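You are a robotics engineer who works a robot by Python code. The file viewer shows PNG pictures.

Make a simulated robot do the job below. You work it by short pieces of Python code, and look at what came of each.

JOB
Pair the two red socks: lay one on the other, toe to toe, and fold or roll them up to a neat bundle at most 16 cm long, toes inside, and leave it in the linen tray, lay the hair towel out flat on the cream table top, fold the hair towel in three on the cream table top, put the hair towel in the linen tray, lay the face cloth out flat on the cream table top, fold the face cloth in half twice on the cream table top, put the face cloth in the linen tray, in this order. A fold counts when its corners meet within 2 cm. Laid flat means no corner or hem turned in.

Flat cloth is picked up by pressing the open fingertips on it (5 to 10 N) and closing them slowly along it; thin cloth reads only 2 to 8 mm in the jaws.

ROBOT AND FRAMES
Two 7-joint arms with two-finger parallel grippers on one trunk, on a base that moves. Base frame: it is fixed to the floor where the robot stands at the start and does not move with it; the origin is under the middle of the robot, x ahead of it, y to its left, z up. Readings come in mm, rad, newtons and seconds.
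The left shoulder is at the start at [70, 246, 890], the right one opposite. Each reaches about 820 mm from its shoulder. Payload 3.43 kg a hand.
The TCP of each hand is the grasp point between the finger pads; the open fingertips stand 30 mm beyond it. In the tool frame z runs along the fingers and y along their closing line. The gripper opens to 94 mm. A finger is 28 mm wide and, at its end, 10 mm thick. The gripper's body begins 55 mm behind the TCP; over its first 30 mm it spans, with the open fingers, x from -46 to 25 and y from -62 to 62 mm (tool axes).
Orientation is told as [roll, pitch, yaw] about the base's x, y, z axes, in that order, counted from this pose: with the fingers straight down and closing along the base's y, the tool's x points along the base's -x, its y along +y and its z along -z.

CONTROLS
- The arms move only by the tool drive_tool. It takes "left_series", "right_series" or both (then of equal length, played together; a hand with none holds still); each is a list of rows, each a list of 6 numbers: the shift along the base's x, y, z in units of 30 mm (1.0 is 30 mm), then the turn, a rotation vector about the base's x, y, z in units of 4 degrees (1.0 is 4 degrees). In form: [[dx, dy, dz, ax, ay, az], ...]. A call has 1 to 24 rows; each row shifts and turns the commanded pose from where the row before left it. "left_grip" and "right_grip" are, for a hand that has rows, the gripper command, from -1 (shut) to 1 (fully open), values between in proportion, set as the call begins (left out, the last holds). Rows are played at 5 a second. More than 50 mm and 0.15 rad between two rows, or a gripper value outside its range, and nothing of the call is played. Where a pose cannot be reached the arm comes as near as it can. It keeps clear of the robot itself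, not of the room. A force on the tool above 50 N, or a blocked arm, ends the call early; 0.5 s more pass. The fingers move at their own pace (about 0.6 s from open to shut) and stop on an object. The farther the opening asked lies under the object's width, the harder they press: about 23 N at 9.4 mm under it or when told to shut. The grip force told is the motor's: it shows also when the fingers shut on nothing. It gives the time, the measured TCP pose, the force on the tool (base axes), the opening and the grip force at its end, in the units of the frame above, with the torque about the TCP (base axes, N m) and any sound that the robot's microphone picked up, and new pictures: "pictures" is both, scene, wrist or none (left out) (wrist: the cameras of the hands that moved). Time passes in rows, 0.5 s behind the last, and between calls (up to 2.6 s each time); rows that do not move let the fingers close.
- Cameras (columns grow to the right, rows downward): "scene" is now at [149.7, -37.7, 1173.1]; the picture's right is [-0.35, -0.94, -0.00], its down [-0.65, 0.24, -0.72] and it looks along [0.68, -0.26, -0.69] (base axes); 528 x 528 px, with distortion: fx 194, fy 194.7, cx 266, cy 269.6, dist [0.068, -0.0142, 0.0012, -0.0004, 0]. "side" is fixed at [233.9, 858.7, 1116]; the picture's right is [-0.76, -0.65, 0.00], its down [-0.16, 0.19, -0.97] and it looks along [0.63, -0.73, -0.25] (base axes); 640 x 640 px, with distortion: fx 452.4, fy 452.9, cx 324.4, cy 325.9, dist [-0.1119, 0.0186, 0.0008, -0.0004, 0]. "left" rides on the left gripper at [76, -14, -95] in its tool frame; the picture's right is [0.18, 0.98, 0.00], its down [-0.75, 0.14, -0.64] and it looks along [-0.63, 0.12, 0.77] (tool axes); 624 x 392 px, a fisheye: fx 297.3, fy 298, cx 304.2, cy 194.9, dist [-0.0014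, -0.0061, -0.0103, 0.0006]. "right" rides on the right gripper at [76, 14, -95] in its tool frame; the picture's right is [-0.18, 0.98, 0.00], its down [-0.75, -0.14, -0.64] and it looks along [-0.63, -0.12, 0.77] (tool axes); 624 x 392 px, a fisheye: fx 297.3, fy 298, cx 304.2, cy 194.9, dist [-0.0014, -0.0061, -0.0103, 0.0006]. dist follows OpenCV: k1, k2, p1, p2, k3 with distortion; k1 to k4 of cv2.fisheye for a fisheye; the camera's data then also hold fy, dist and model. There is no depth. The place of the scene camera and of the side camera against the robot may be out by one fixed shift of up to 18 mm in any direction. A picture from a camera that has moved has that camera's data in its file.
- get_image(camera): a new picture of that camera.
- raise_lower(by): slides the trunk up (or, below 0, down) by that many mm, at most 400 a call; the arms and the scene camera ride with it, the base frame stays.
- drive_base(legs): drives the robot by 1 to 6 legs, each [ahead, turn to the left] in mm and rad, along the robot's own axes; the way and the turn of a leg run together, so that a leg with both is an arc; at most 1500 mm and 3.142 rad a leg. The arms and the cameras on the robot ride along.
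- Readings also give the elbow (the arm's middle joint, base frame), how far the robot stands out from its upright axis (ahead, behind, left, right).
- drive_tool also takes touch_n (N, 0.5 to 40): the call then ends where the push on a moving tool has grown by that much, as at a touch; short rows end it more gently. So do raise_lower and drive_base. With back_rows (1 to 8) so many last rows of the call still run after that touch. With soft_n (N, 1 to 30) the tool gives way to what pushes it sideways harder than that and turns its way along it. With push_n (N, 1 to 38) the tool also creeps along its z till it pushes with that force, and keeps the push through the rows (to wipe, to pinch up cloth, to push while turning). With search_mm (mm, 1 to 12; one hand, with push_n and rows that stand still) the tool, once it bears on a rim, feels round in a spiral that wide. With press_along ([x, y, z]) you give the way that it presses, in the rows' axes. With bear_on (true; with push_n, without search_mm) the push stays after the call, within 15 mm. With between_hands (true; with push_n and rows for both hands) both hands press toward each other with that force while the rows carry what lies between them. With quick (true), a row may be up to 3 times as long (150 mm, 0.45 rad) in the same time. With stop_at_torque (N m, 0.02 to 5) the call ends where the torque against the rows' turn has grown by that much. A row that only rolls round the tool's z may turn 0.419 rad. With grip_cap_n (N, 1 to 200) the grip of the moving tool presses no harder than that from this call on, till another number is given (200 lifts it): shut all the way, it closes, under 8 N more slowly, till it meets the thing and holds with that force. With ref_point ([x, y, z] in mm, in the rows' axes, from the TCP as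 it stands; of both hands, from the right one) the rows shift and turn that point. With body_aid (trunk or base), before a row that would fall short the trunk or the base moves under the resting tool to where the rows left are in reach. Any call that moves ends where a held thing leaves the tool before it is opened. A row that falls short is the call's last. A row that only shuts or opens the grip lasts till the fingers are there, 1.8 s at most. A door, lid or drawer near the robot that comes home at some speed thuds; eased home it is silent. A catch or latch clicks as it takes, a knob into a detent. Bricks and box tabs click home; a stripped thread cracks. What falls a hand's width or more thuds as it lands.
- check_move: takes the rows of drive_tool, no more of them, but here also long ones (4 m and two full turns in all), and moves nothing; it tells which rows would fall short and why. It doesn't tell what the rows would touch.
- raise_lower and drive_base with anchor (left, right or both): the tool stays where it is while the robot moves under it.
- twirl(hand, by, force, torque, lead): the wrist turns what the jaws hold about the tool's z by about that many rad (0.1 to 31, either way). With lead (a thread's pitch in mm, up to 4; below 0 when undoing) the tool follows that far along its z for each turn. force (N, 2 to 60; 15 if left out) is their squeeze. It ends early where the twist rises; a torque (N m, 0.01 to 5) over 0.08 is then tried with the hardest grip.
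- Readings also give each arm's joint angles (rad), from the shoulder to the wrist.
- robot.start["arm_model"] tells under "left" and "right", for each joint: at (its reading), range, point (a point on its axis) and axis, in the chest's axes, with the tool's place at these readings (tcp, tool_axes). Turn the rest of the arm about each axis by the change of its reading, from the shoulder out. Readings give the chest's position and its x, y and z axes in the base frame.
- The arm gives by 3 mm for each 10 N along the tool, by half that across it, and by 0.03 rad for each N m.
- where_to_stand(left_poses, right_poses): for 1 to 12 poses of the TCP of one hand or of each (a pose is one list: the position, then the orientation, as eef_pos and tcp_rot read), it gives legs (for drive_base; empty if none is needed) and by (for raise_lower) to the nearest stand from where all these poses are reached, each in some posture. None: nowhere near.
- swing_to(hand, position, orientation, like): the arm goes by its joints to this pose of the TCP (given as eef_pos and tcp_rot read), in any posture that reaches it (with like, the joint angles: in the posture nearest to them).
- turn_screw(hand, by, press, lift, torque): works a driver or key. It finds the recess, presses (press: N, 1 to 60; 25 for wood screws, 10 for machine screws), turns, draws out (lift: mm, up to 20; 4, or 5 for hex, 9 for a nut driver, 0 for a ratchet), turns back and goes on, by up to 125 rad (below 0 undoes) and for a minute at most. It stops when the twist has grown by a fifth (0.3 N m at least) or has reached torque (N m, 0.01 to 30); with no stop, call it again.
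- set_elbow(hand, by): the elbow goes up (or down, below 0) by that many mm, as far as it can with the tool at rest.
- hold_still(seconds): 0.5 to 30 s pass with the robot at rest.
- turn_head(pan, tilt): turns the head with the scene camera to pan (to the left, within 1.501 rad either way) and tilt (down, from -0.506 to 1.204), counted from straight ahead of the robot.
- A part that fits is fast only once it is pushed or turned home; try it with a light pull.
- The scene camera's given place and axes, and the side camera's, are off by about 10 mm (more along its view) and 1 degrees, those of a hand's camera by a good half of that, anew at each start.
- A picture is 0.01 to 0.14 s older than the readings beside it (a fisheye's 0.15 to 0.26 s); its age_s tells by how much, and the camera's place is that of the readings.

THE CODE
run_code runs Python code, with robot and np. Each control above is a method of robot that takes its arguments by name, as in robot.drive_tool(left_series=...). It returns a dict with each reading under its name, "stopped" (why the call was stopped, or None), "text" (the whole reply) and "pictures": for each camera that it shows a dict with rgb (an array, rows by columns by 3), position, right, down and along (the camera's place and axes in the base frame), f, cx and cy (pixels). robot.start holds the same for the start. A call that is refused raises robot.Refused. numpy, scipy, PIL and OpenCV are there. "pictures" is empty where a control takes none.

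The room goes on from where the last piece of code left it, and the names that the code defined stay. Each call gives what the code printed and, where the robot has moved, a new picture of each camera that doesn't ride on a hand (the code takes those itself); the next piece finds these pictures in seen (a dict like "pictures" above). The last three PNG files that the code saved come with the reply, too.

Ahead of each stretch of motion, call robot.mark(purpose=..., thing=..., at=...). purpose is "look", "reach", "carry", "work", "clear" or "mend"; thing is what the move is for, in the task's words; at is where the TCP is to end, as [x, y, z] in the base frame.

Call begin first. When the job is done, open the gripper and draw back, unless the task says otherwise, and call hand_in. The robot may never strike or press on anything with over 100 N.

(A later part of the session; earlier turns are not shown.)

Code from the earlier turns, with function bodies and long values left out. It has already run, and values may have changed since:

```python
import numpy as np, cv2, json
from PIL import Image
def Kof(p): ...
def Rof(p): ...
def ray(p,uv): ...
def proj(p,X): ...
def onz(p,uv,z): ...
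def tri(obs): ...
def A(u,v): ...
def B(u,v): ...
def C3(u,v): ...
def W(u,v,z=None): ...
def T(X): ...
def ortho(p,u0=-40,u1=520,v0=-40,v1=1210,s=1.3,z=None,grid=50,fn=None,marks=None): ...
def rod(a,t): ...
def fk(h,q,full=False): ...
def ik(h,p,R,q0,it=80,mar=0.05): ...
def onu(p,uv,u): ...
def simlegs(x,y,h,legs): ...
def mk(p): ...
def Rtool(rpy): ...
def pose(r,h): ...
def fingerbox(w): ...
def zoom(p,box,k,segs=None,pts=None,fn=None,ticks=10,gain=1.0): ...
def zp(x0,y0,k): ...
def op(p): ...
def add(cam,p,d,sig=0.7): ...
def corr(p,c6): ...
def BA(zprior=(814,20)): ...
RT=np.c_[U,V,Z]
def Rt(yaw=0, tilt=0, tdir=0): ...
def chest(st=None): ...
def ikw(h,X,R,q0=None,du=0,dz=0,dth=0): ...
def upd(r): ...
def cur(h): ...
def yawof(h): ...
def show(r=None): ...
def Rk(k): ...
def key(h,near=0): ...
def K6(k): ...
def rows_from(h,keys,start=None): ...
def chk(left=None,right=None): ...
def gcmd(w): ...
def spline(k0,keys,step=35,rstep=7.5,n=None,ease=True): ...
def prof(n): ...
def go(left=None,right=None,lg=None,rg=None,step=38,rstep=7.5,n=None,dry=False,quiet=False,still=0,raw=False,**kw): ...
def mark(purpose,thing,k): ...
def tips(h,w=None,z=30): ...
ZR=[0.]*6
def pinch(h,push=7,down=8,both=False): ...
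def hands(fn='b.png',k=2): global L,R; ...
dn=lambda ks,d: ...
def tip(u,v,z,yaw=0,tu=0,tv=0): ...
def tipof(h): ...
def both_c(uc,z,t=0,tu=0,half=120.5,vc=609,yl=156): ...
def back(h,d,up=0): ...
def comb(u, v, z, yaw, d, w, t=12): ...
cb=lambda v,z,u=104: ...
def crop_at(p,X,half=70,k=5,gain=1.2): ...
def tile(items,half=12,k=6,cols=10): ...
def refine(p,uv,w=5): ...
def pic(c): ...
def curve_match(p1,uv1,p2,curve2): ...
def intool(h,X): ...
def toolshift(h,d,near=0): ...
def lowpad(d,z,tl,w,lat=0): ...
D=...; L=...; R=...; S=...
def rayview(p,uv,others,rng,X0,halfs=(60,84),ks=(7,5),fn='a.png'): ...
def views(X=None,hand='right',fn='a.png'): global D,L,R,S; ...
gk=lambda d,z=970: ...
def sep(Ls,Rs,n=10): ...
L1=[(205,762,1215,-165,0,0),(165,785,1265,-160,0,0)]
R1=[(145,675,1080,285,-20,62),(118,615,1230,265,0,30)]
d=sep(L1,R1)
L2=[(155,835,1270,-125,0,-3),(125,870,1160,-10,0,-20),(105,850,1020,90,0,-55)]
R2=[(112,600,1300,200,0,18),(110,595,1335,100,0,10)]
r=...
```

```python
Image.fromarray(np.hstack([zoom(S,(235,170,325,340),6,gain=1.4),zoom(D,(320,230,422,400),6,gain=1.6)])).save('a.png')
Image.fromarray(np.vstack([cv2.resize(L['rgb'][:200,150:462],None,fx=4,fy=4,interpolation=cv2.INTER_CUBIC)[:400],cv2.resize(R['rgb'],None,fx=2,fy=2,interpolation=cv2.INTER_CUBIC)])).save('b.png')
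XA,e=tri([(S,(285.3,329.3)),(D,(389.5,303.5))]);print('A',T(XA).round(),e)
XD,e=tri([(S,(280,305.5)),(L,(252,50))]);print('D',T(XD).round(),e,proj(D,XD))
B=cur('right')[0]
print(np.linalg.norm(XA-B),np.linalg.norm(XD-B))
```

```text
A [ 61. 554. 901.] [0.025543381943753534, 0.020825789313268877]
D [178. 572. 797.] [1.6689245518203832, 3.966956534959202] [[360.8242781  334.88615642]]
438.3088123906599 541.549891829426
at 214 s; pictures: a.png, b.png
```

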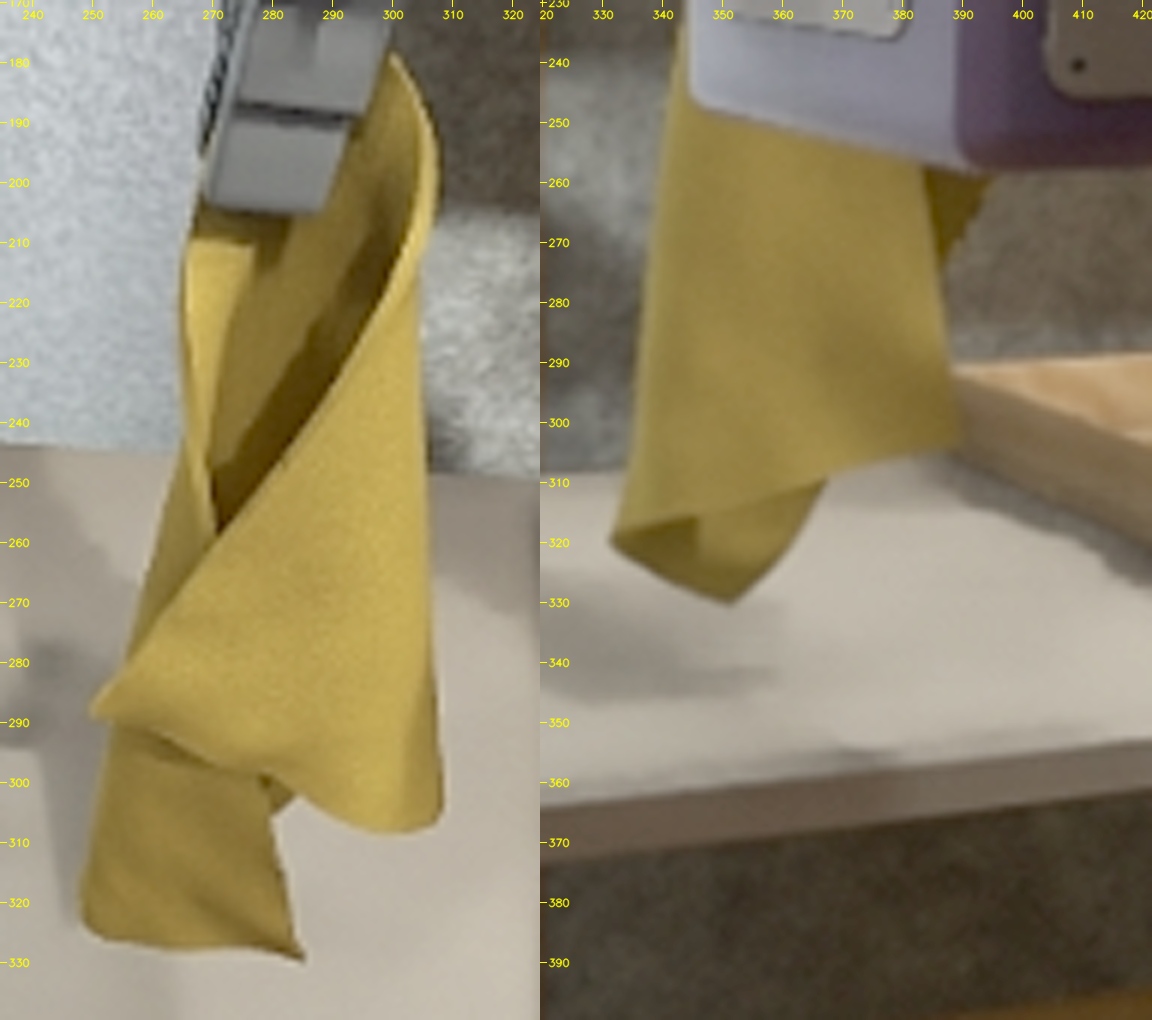

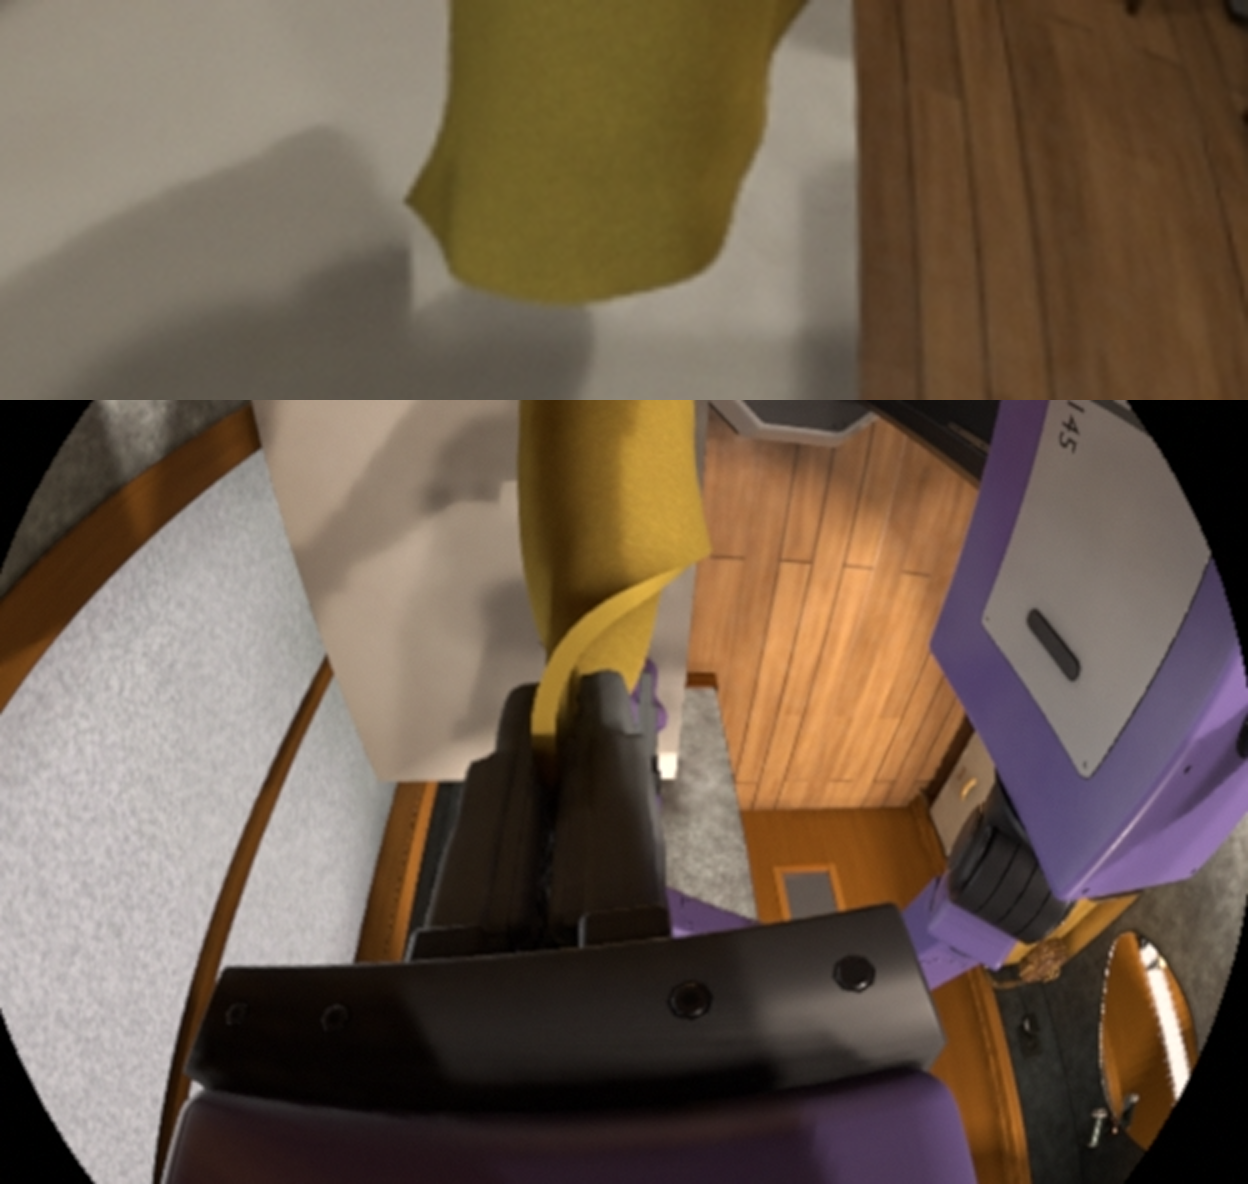

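```python
XD,e=tri([(D,(351,330)),(L,(252,50))]);print('D',T(XD).round(),e,proj(S,XD))
XC,e=tri([(S,(249.7,288)),(R,(354.5,77))]);print('C',T(XC).round(),e)
print([round(np.linalg.norm(x-B)) for x in (XA,XC,XD)])
Xm,e=tri([(S,(265,327.3)),(D,(355,312.5))]);print('hem',T(Xm).round(),e)
XP,e=curve=None,None
for p in ([(120,520,1335,10,0,5)],[(130,480,1335,10,0,0)],[(130,480,1335,-10,0,0)],[(140,540,1335,20,15,0)],[(140,500,1335,0,15,0)]):
    print(p,end=' ');go(right=p,dry=True)
```

```text
D [169. 599. 817.] [1.5589252939039109, 2.7213102795446877] [[272.04926542 306.17473321]]
C [  51.  642. 1139.] [1.0704387209476574, 1.9933914084963575]
[438, 209, 520]
hem [ 72. 623. 881.] [2.9904540685858416, 4.082820164699737]
[(120, 520, 1335, 10, 0, 5)] 15 rows: every row is in reach
[(130, 480, 1335, 10, 0, 0)] 15 rows: every row is in reach
[(130, 480, 1335, -10, 0, 0)] 17 rows: right hand would fall short: row 15, 16 (row 15: joint 6, 7 at its end (1 is at the shoulder); short by 7.0 mm and 0.122 rad; another posture of the arm reaches the last pose; with body_aid the robot looks for a place from which the rows are in reach)
[(140, 540, 1335, 20, 15, 0)] 13 rows: every row is in reach
[(140, 500, 1335, 0, 15, 0)] 16 rows: right hand would fall short: row 15 (row 15: joint 6, 7 at its end (1 is at the shoulder); short by 5.0 mm and 0.105 rad; another posture of the arm reaches the last pose; with body_aid the robot looks for a place from which the rows are in reach)
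at 217 s; pictures: scene, side
```

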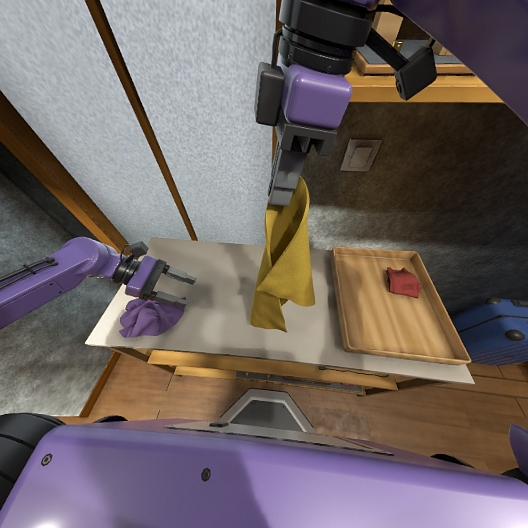

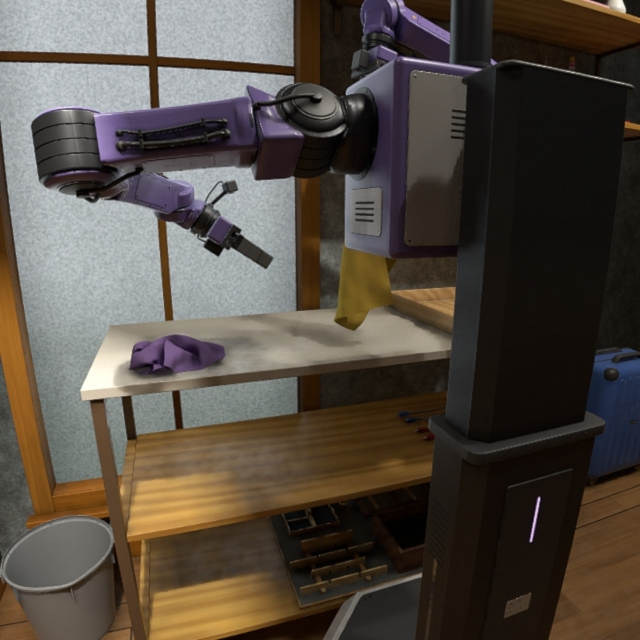

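```python
def hk(u,v,z,head,tilt,near=90):
    y=head-180;y+=360*np.round((near-y)/360)
    return (u,v,z,y,tilt*np.cos(np.radians(head)),tilt*np.sin(np.radians(head)))
Rn=(135,500,1340,10,0,5)
rel=T(XA)-T(B);c,s=np.cos(np.radians(-90)),np.sin(np.radians(-90))
An=np.array(Rn[:3])+[c*rel[0]-s*rel[1],s*rel[0]+c*rel[1],rel[2]];print(An)
for head in(-20,-35,-50):
  for tilt in(60,80):
    d=np.array([np.cos(np.radians(head)),np.sin(np.radians(head))])
    k0=hk(*(An[:2]-70*d),An[2]+10+70/np.tan(np.radians(tilt)),head,tilt);k1=hk(*An[:2],An[2]+10,head,tilt)
    print(head,tilt,end=' ');go(left=[k0,k1],dry=True)
```

```text
[ 92.38429341 550.01778612 906.64479045]
-20 60 20 rows: left hand would fall short: row 4, 5, 6, 7, 8, 9, 10, 11, 12, 13, 14, 15, 19, 20 (row 4: joint 4 at its end (1 is at the shoulder); short by 5.0 mm and 0.035 rad; another posture of the arm reaches the last pose; with body_aid the robot looks for a place from which the rows are in reach)
-20 80 20 rows: left hand would fall short: row 4, 5, 6, 7, 8, 9, 10, 11, 12, 13, 14 (row 4: joint 4 at its end (1 is at the shoulder); short by 6.0 mm and 0.035 rad; another posture of the arm reaches the last pose; with body_aid the robot looks for a place from which the rows are in reach)
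-35 60 16 rows: left hand would fall short: row 4, 5, 6, 7, 8, 9, 10, 11, 12 (row 4: joint 4 at its end (1 is at the shoulder); short by 9.0 mm and 0.052 rad; another posture of the arm reaches the last pose; with body_aid the robot looks for a place from which the rows are in reach)
-35 80 17 rows: left hand would fall short: row 5, 6, 7, 8, 9, 10, 11 (row 5: joint 4 at its end (1 is at the shoulder); short by 20.0 mm and 0.105 rad; another posture of the arm reaches the last pose; with body_aid the robot looks for a place from which the rows are in reach)
-50 60 12 rows: left hand would fall short: row 4, 5, 6, 7, 8 (row 4: joint 4 at its end (1 is at the shoulder); short by 18.0 mm and 0.07 rad; another posture of the arm reaches the last pose; with body_aid the robot looks for a place from which the rows are in reach)
-50 80 13 rows: every row is in reach
at 221 s; pictures: scene, side
```

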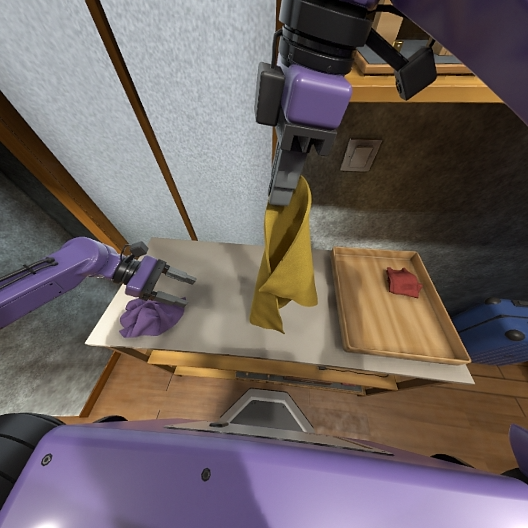

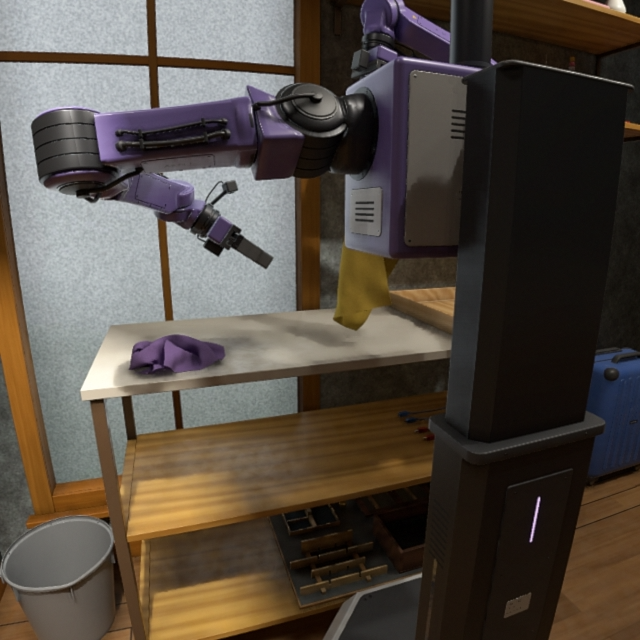

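```python
def wristd(k,h='left'):
    k=np.array(K6(k),float);zt=RT.T@Rk(k)[:,2];w=k[:3]-190*zt
    return w.round(),round(np.linalg.norm(w-np.array([-214,834 if h=='left' else 342,1210])))
print(wristd(key('left',90)))
for head,tilt in((-20,80),(-30,80),(-30,90),(-38,85)):
    d=np.array([np.cos(np.radians(head)),np.sin(np.radians(head))])
    km=hk(75,720,935,-68,78)
    k0=hk(*(An[:2]-70*d),An[2]+8+70/np.tan(np.radians(tilt)),head,tilt);k1=hk(*An[:2],An[2]+8,head,tilt)
    print(head,tilt,wristd(km),wristd(k0),end=' ');go(left=[km,k0,k1],dry=True)
```

```text
(array([ 105., 1003., 1127.]), 370)
-20 80 (array([  5., 892., 975.]), 327) (array([-149.,  638.,  960.]), 324) 20 rows: every row is in reach
-30 80 (array([  5., 892., 975.]), 327) (array([-130.,  679.,  960.]), 306) 18 rows: every row is in reach
-30 90 (array([  5., 892., 975.]), 327) (array([-133.,  680.,  915.]), 343) 19 rows: every row is in reach
-38 85 (array([  5., 892., 975.]), 327) (array([-112.,  710.,  937.]), 317) 17 rows: every row is in reach
at 224 s; pictures: scene, side
```

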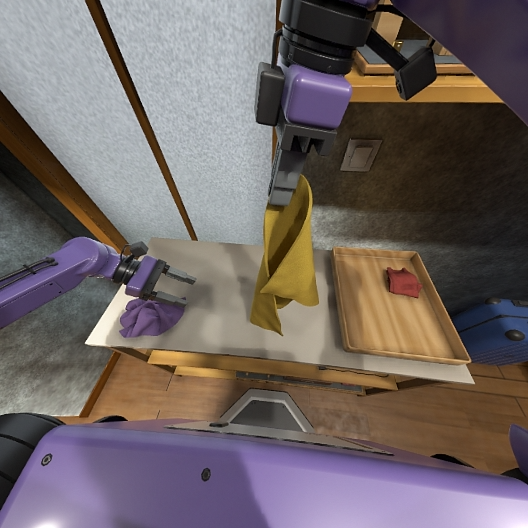

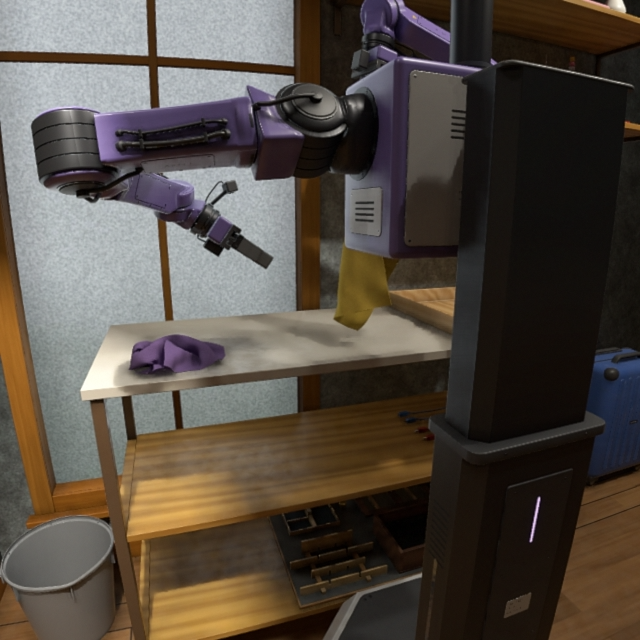

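```python
head,tilt=-25,85
d=np.array([np.cos(np.radians(head)),np.sin(np.radians(head))])
km=hk(75,730,938,-68,78);k0=hk(*(An[:2]-88*d),An[2]+12,head,tilt)
r=go(left=[km,k0],right=[Rn],dry=True)
if 'every row' in r['text']:
    mark('reach','hair towel',k0)
    r=go(left=[km,k0],right=[Rn],lg=70,n=20,still=3)
    views(W(*An),'left')
```

```text
18 rows: every row is in reach
L uvz [ 12.2 588.1 920.2] yaw,tilt,dir [154.8  85.3 -25.3] w 69.7 gf 0.1 F [-0.3, 0.3, 0.4] q [ 2.74  2.56 -1.03  2.24 -1.75  0.79  1.3 ] elb [-302.  970.  974.]
R uvz [ 134.   498.6 1339. ] yaw,tilt,dir [ 9.9  5.1 92.7] w 7.2 gf 23.0 F [0.2, -1.0, -1.0] q [2.05 0.51 1.91 1.54 0.88 2.76 3.03] elb [  22.  226. 1344.]
stopped: None clock 231.5
left joints allow a turn about the tool's z of: [4.189, -1.745]
right joints allow a turn about the tool's z of: [0.0, -6.109]
at 232 s; pictures: scene, side, b.png, a.png
```

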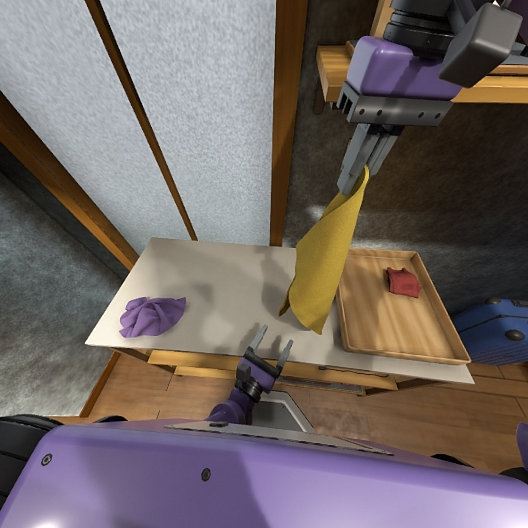

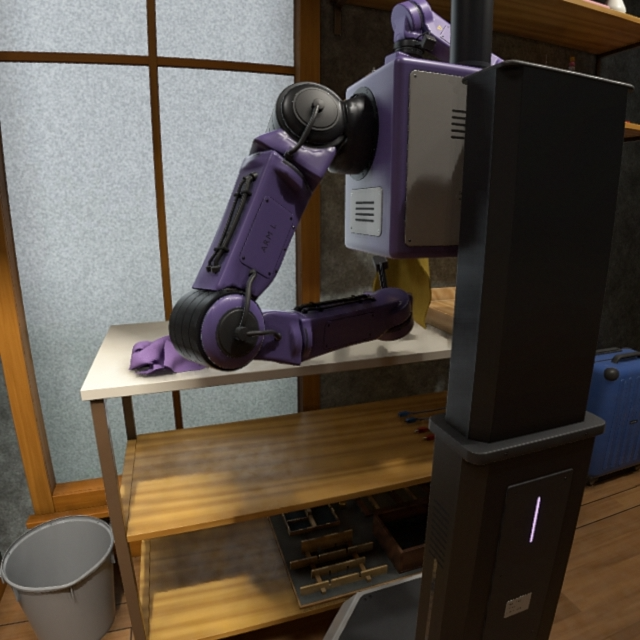

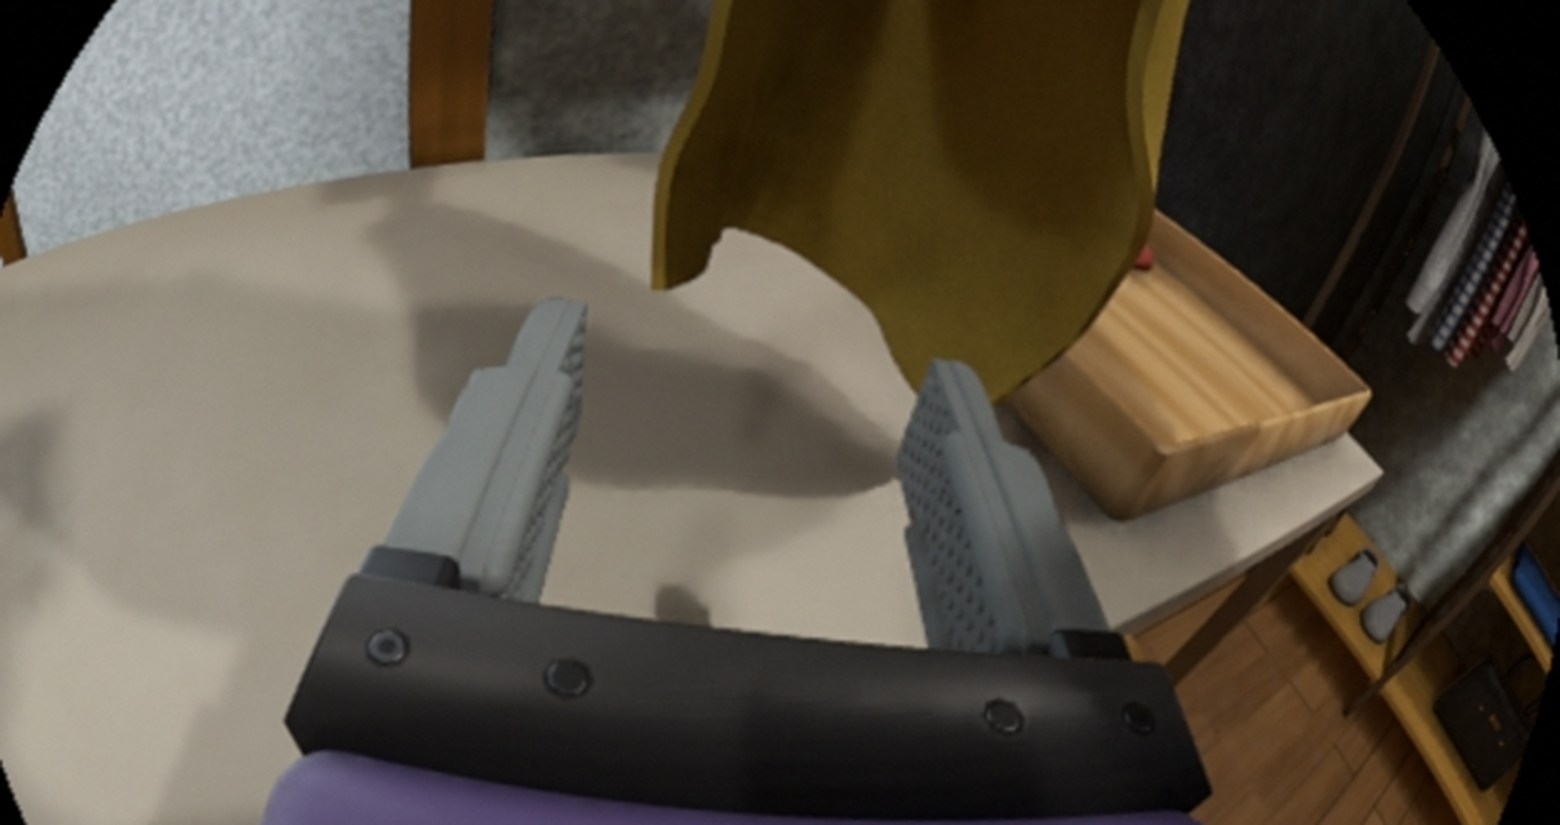

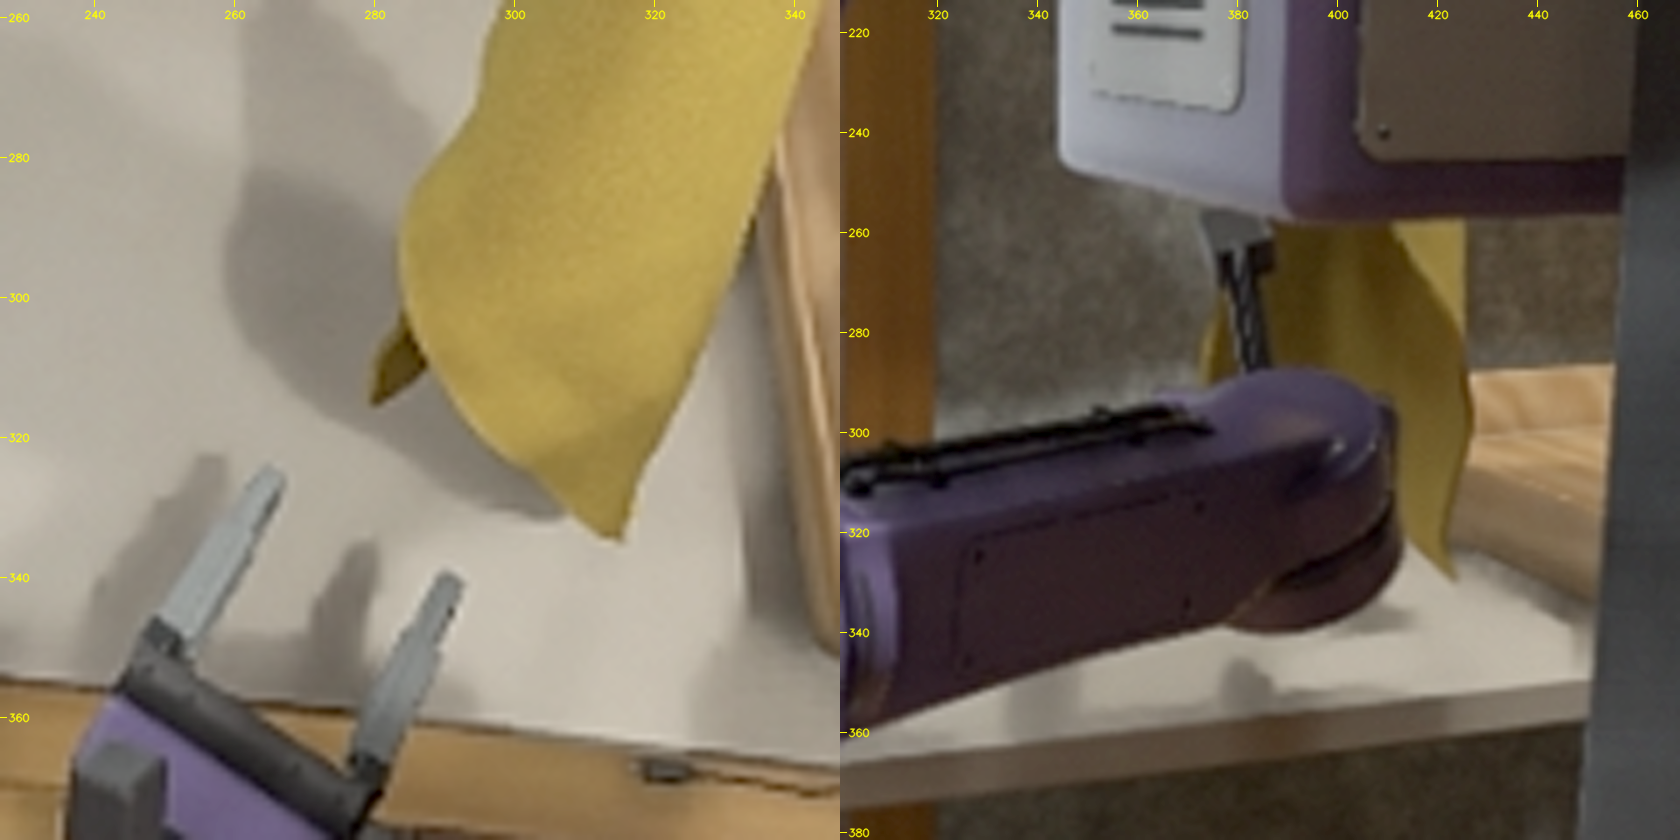

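```python
XA,e=tri([(S,(279.5,315.5)),(L,(262,115.5))]);print('A',T(XA).round(),e,intool('left',XA).round(1))
robot.hold_still(seconds=2.0)
views(W(*An),'left')
```

```text
A [100. 574. 905.] [0.2306350929586459, 1.053913189795803] [ -7.7 -24.7  85.9]
at 237 s; pictures: scene, side, b.png, a.png
```

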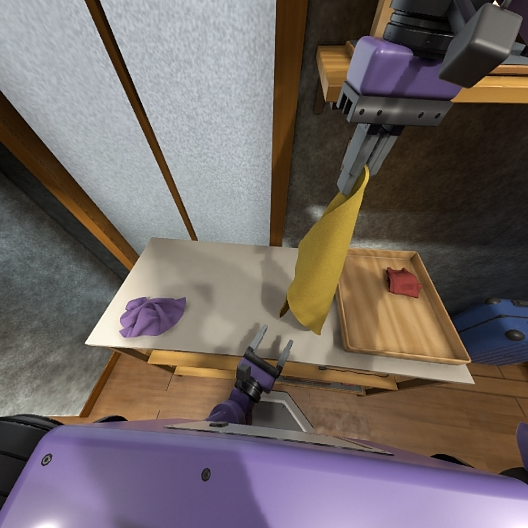

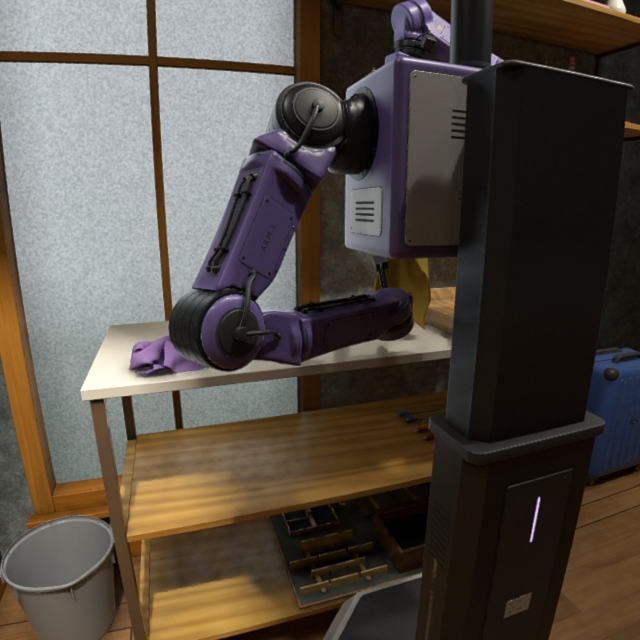

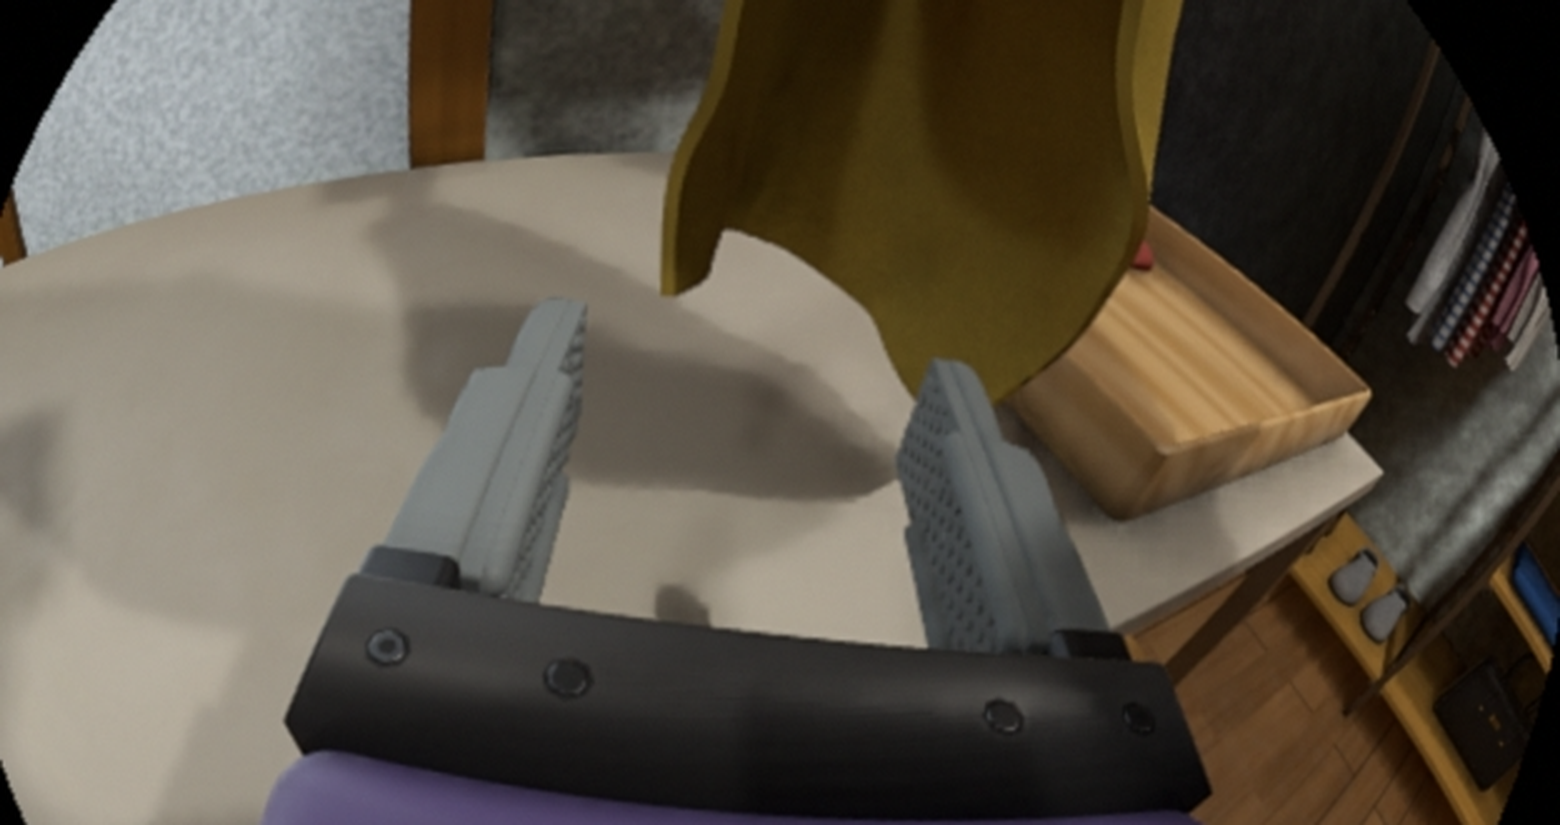

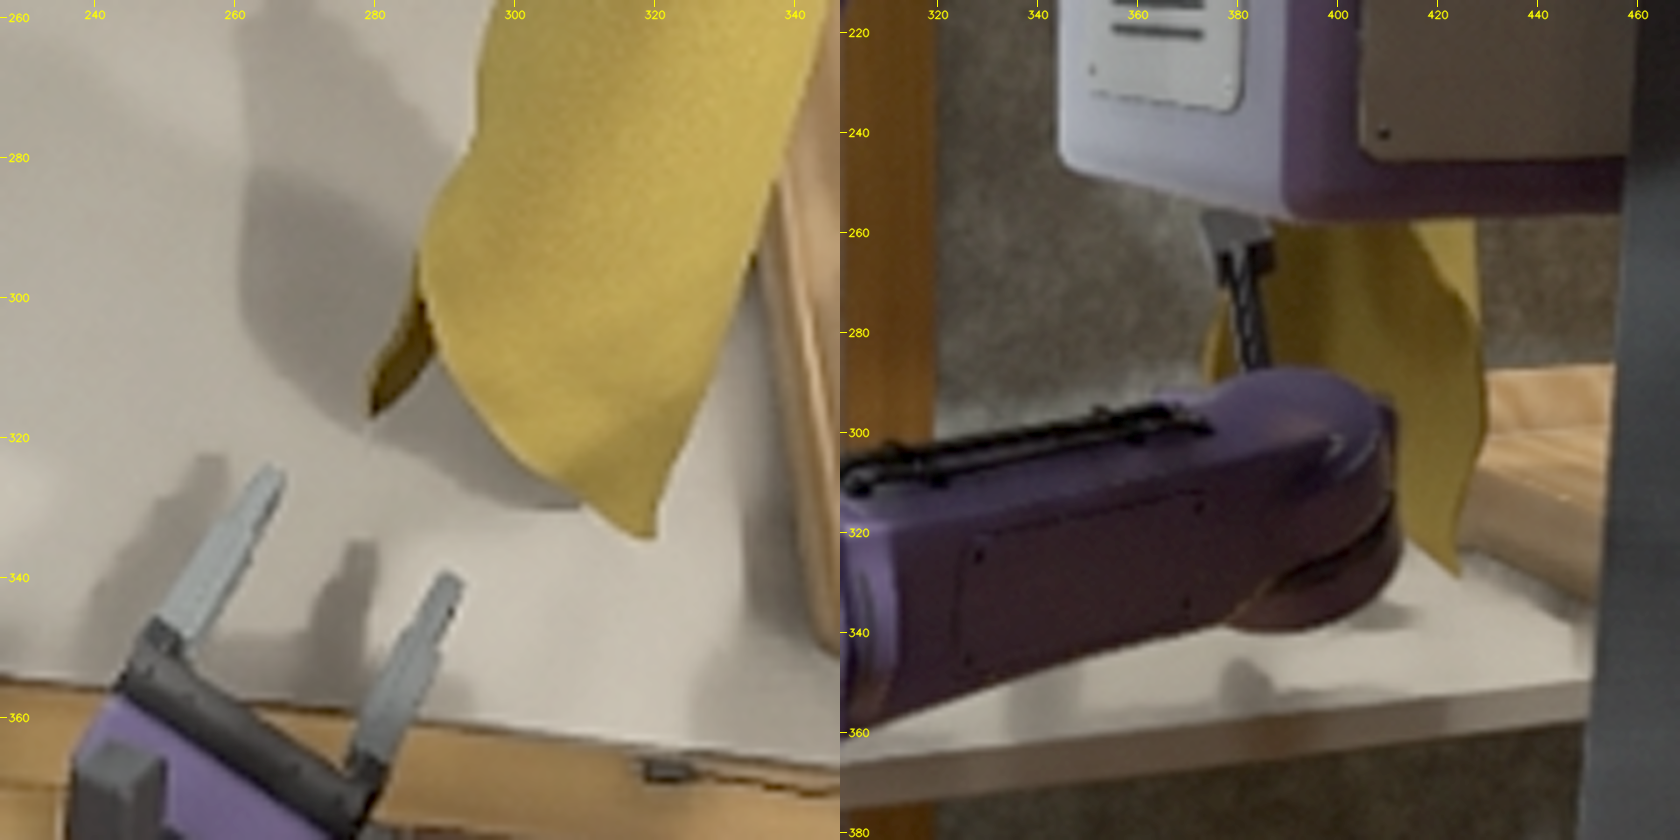

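```python
XA,e=tri([(S,(279.8,317)),(L,(266,117.5))]);a=intool('left',XA);print('A',T(XA).round(),e,a.round(1))
k1=toolshift('left',(a[0]+10,a[1]+2,40),155);k2=toolshift('left',(a[0]+10,a[1]+2,a[2]-2),155)
mark('reach','hair towel',k2)
r=go(left=[k1,k2],n=6,quiet=True)
L0=pic('left')
r=upd(robot.drive_tool(left_series=[ZR]*4,left_grip=-1,grip_cap_n=200));show(r)
views(W(*An),'left')
Image.fromarray(np.vstack([L0['rgb'][:300],L['rgb'][:300]])).resize((1248,1200),Image.LANCZOS).save('b.png')
```

```text
A [ 95. 573. 907.] [0.2740710330946569, 1.1795450298334047] [ -6.8 -21.6  81.8]
L uvz [ 69.4 589.7 919.3] yaw,tilt,dir [154.7  85.1 -25.3] w 2.4 gf 23.5 F [0.1, 0.0, -0.1] q [ 2.95  2.57 -1.03  2.18 -1.52  0.8   1.24] elb [-250.  972.  959.]
R uvz [ 134.2  498.7 1338.9] yaw,tilt,dir [ 9.9  5.1 94. ] w 7.2 gf 23.3 F [-0.4, 0.5, -1.4] q [2.05 0.51 1.91 1.54 0.87 2.76 3.03] elb [  17.  225. 1344.]
stopped: None clock 239.9
left joints allow a turn about the tool's z of: [4.189, -1.745]
at 240 s; pictures: scene, side, a.png, b.png
```

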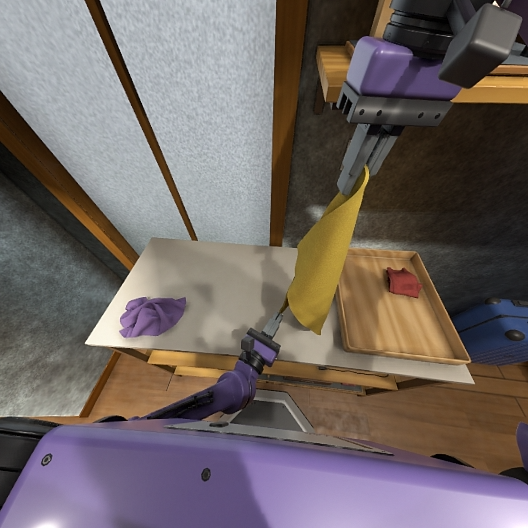

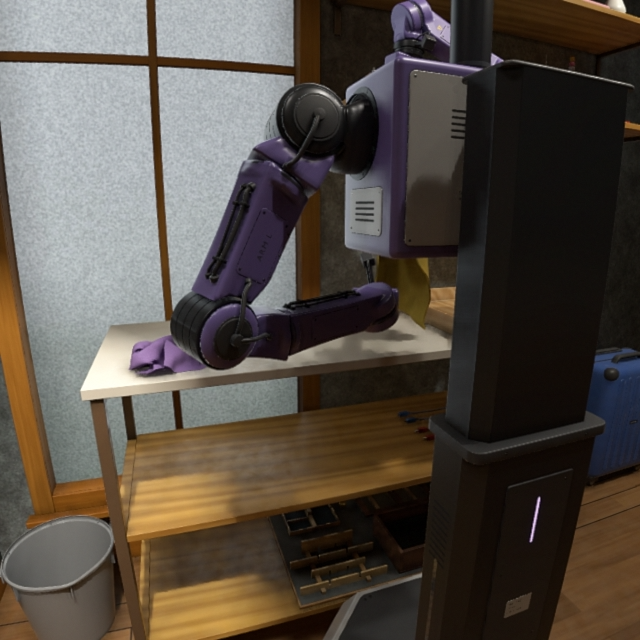

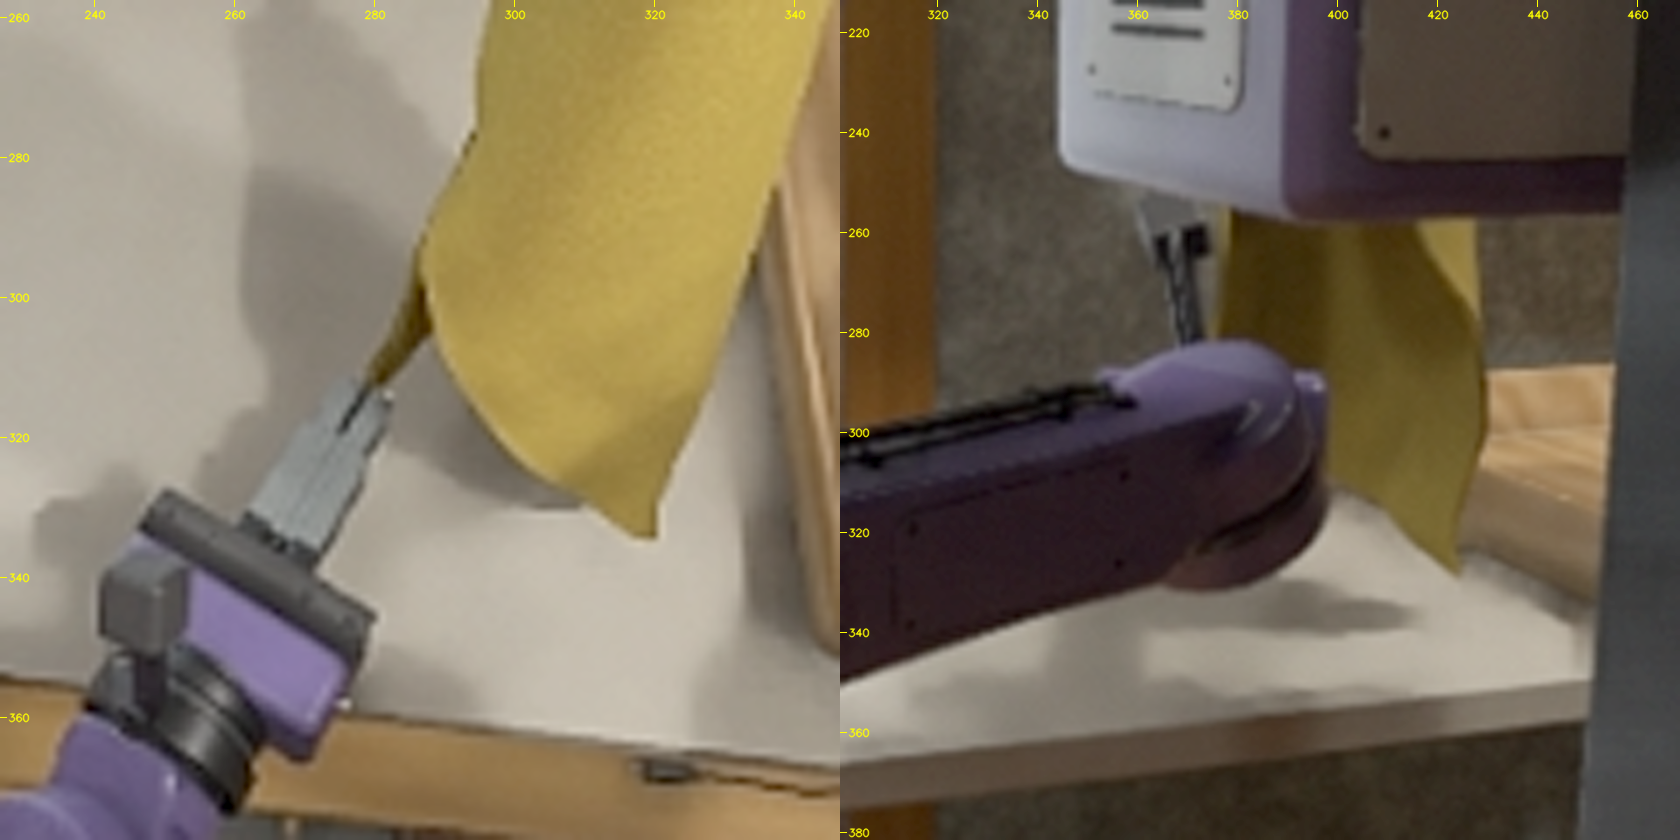

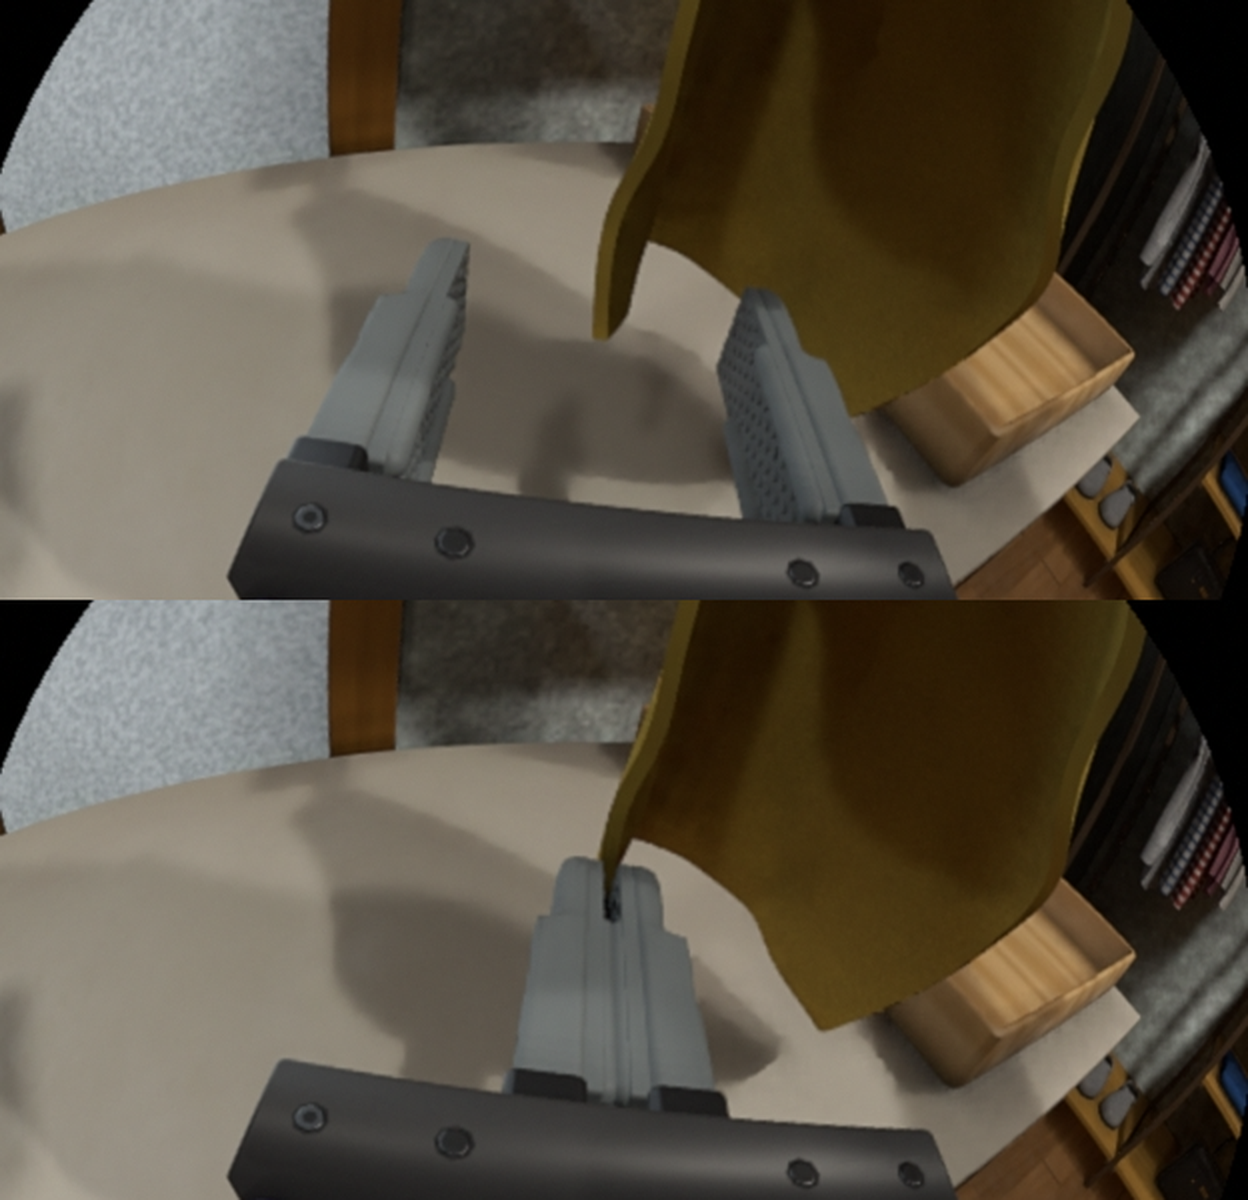

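```python
print(k1.round(1),k2.round(1),key('left',155).round(1))
go(left=[k2],dry=True)
print(r['text'])
```

```text
[ 56.8 588.7 920.1 154.8  77.1 -36.4] [ 92.7 571.8 916.8 154.8  77.1 -36.4] [ 69.4 589.7 919.3 154.7  77.  -36.4]
1 rows: left hand would fall short: row 1 (row 1: joint 1, 2 at its end (1 is at the shoulder); short by 29.0 mm and 0.0 rad; another posture of the arm reaches the last pose; with body_aid the robot looks for a place from which the rows are in reach)
clock: 239.9
left_eef_pos: [810.1, 33.2, 919.3]
left_tcp_rot: [0.01, 1.486, 2.177]
left_wrist_force: [0.1, 0.0, -0.1]
left_mean force: [-0.1, -0.05, 0.17]
left_torque: [-0.01, -0.04, 0.02]
left_grip_width: 2.4
left_gripper_force: 23.5
left_joint angles: [2.95, 2.566, -1.031, 2.182, -1.517, 0.801, 1.236]
left_elbow: [729.3, 524.9, 959.0]
right_eef_pos: [819.7, -78.1, 1338.9]
right_tcp_rot: [0.088, -0.009, -0.361]
right_wrist_force: [-0.4, 0.5, -1.4]
right_mean force: [-0.03, 0.02, -0.53]
right_torque: [-0.04, 0.02, 0.02]
right_grip_width: 7.2
right_gripper_force: 23.3
right_joint angles: [2.047, 0.508, 1.909, 1.543, 0.874, 2.756, 3.03]
right_elbow: [580.1, -254.3, 1344.0]
left joints allow a turn about the tool's z of: [4.189, -1.745]
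trunk travel left (down, up): [-794.0, 46.0]
robot x, y, heading: [504.4, 211.1, -0.529]
stands out: [466.0, 272.0, 456.0, 438.0]
chest position: [504.8, 210.6, 1214.1]
chest axes: [[0.8628, -0.5056, -0.0002], [0.5056, 0.8628, 0.0], [0.0001, -0.0001, 1.0]]
head pan, tilt: [0.098, 0.951]
at 240 s; pictures: scene, side
```

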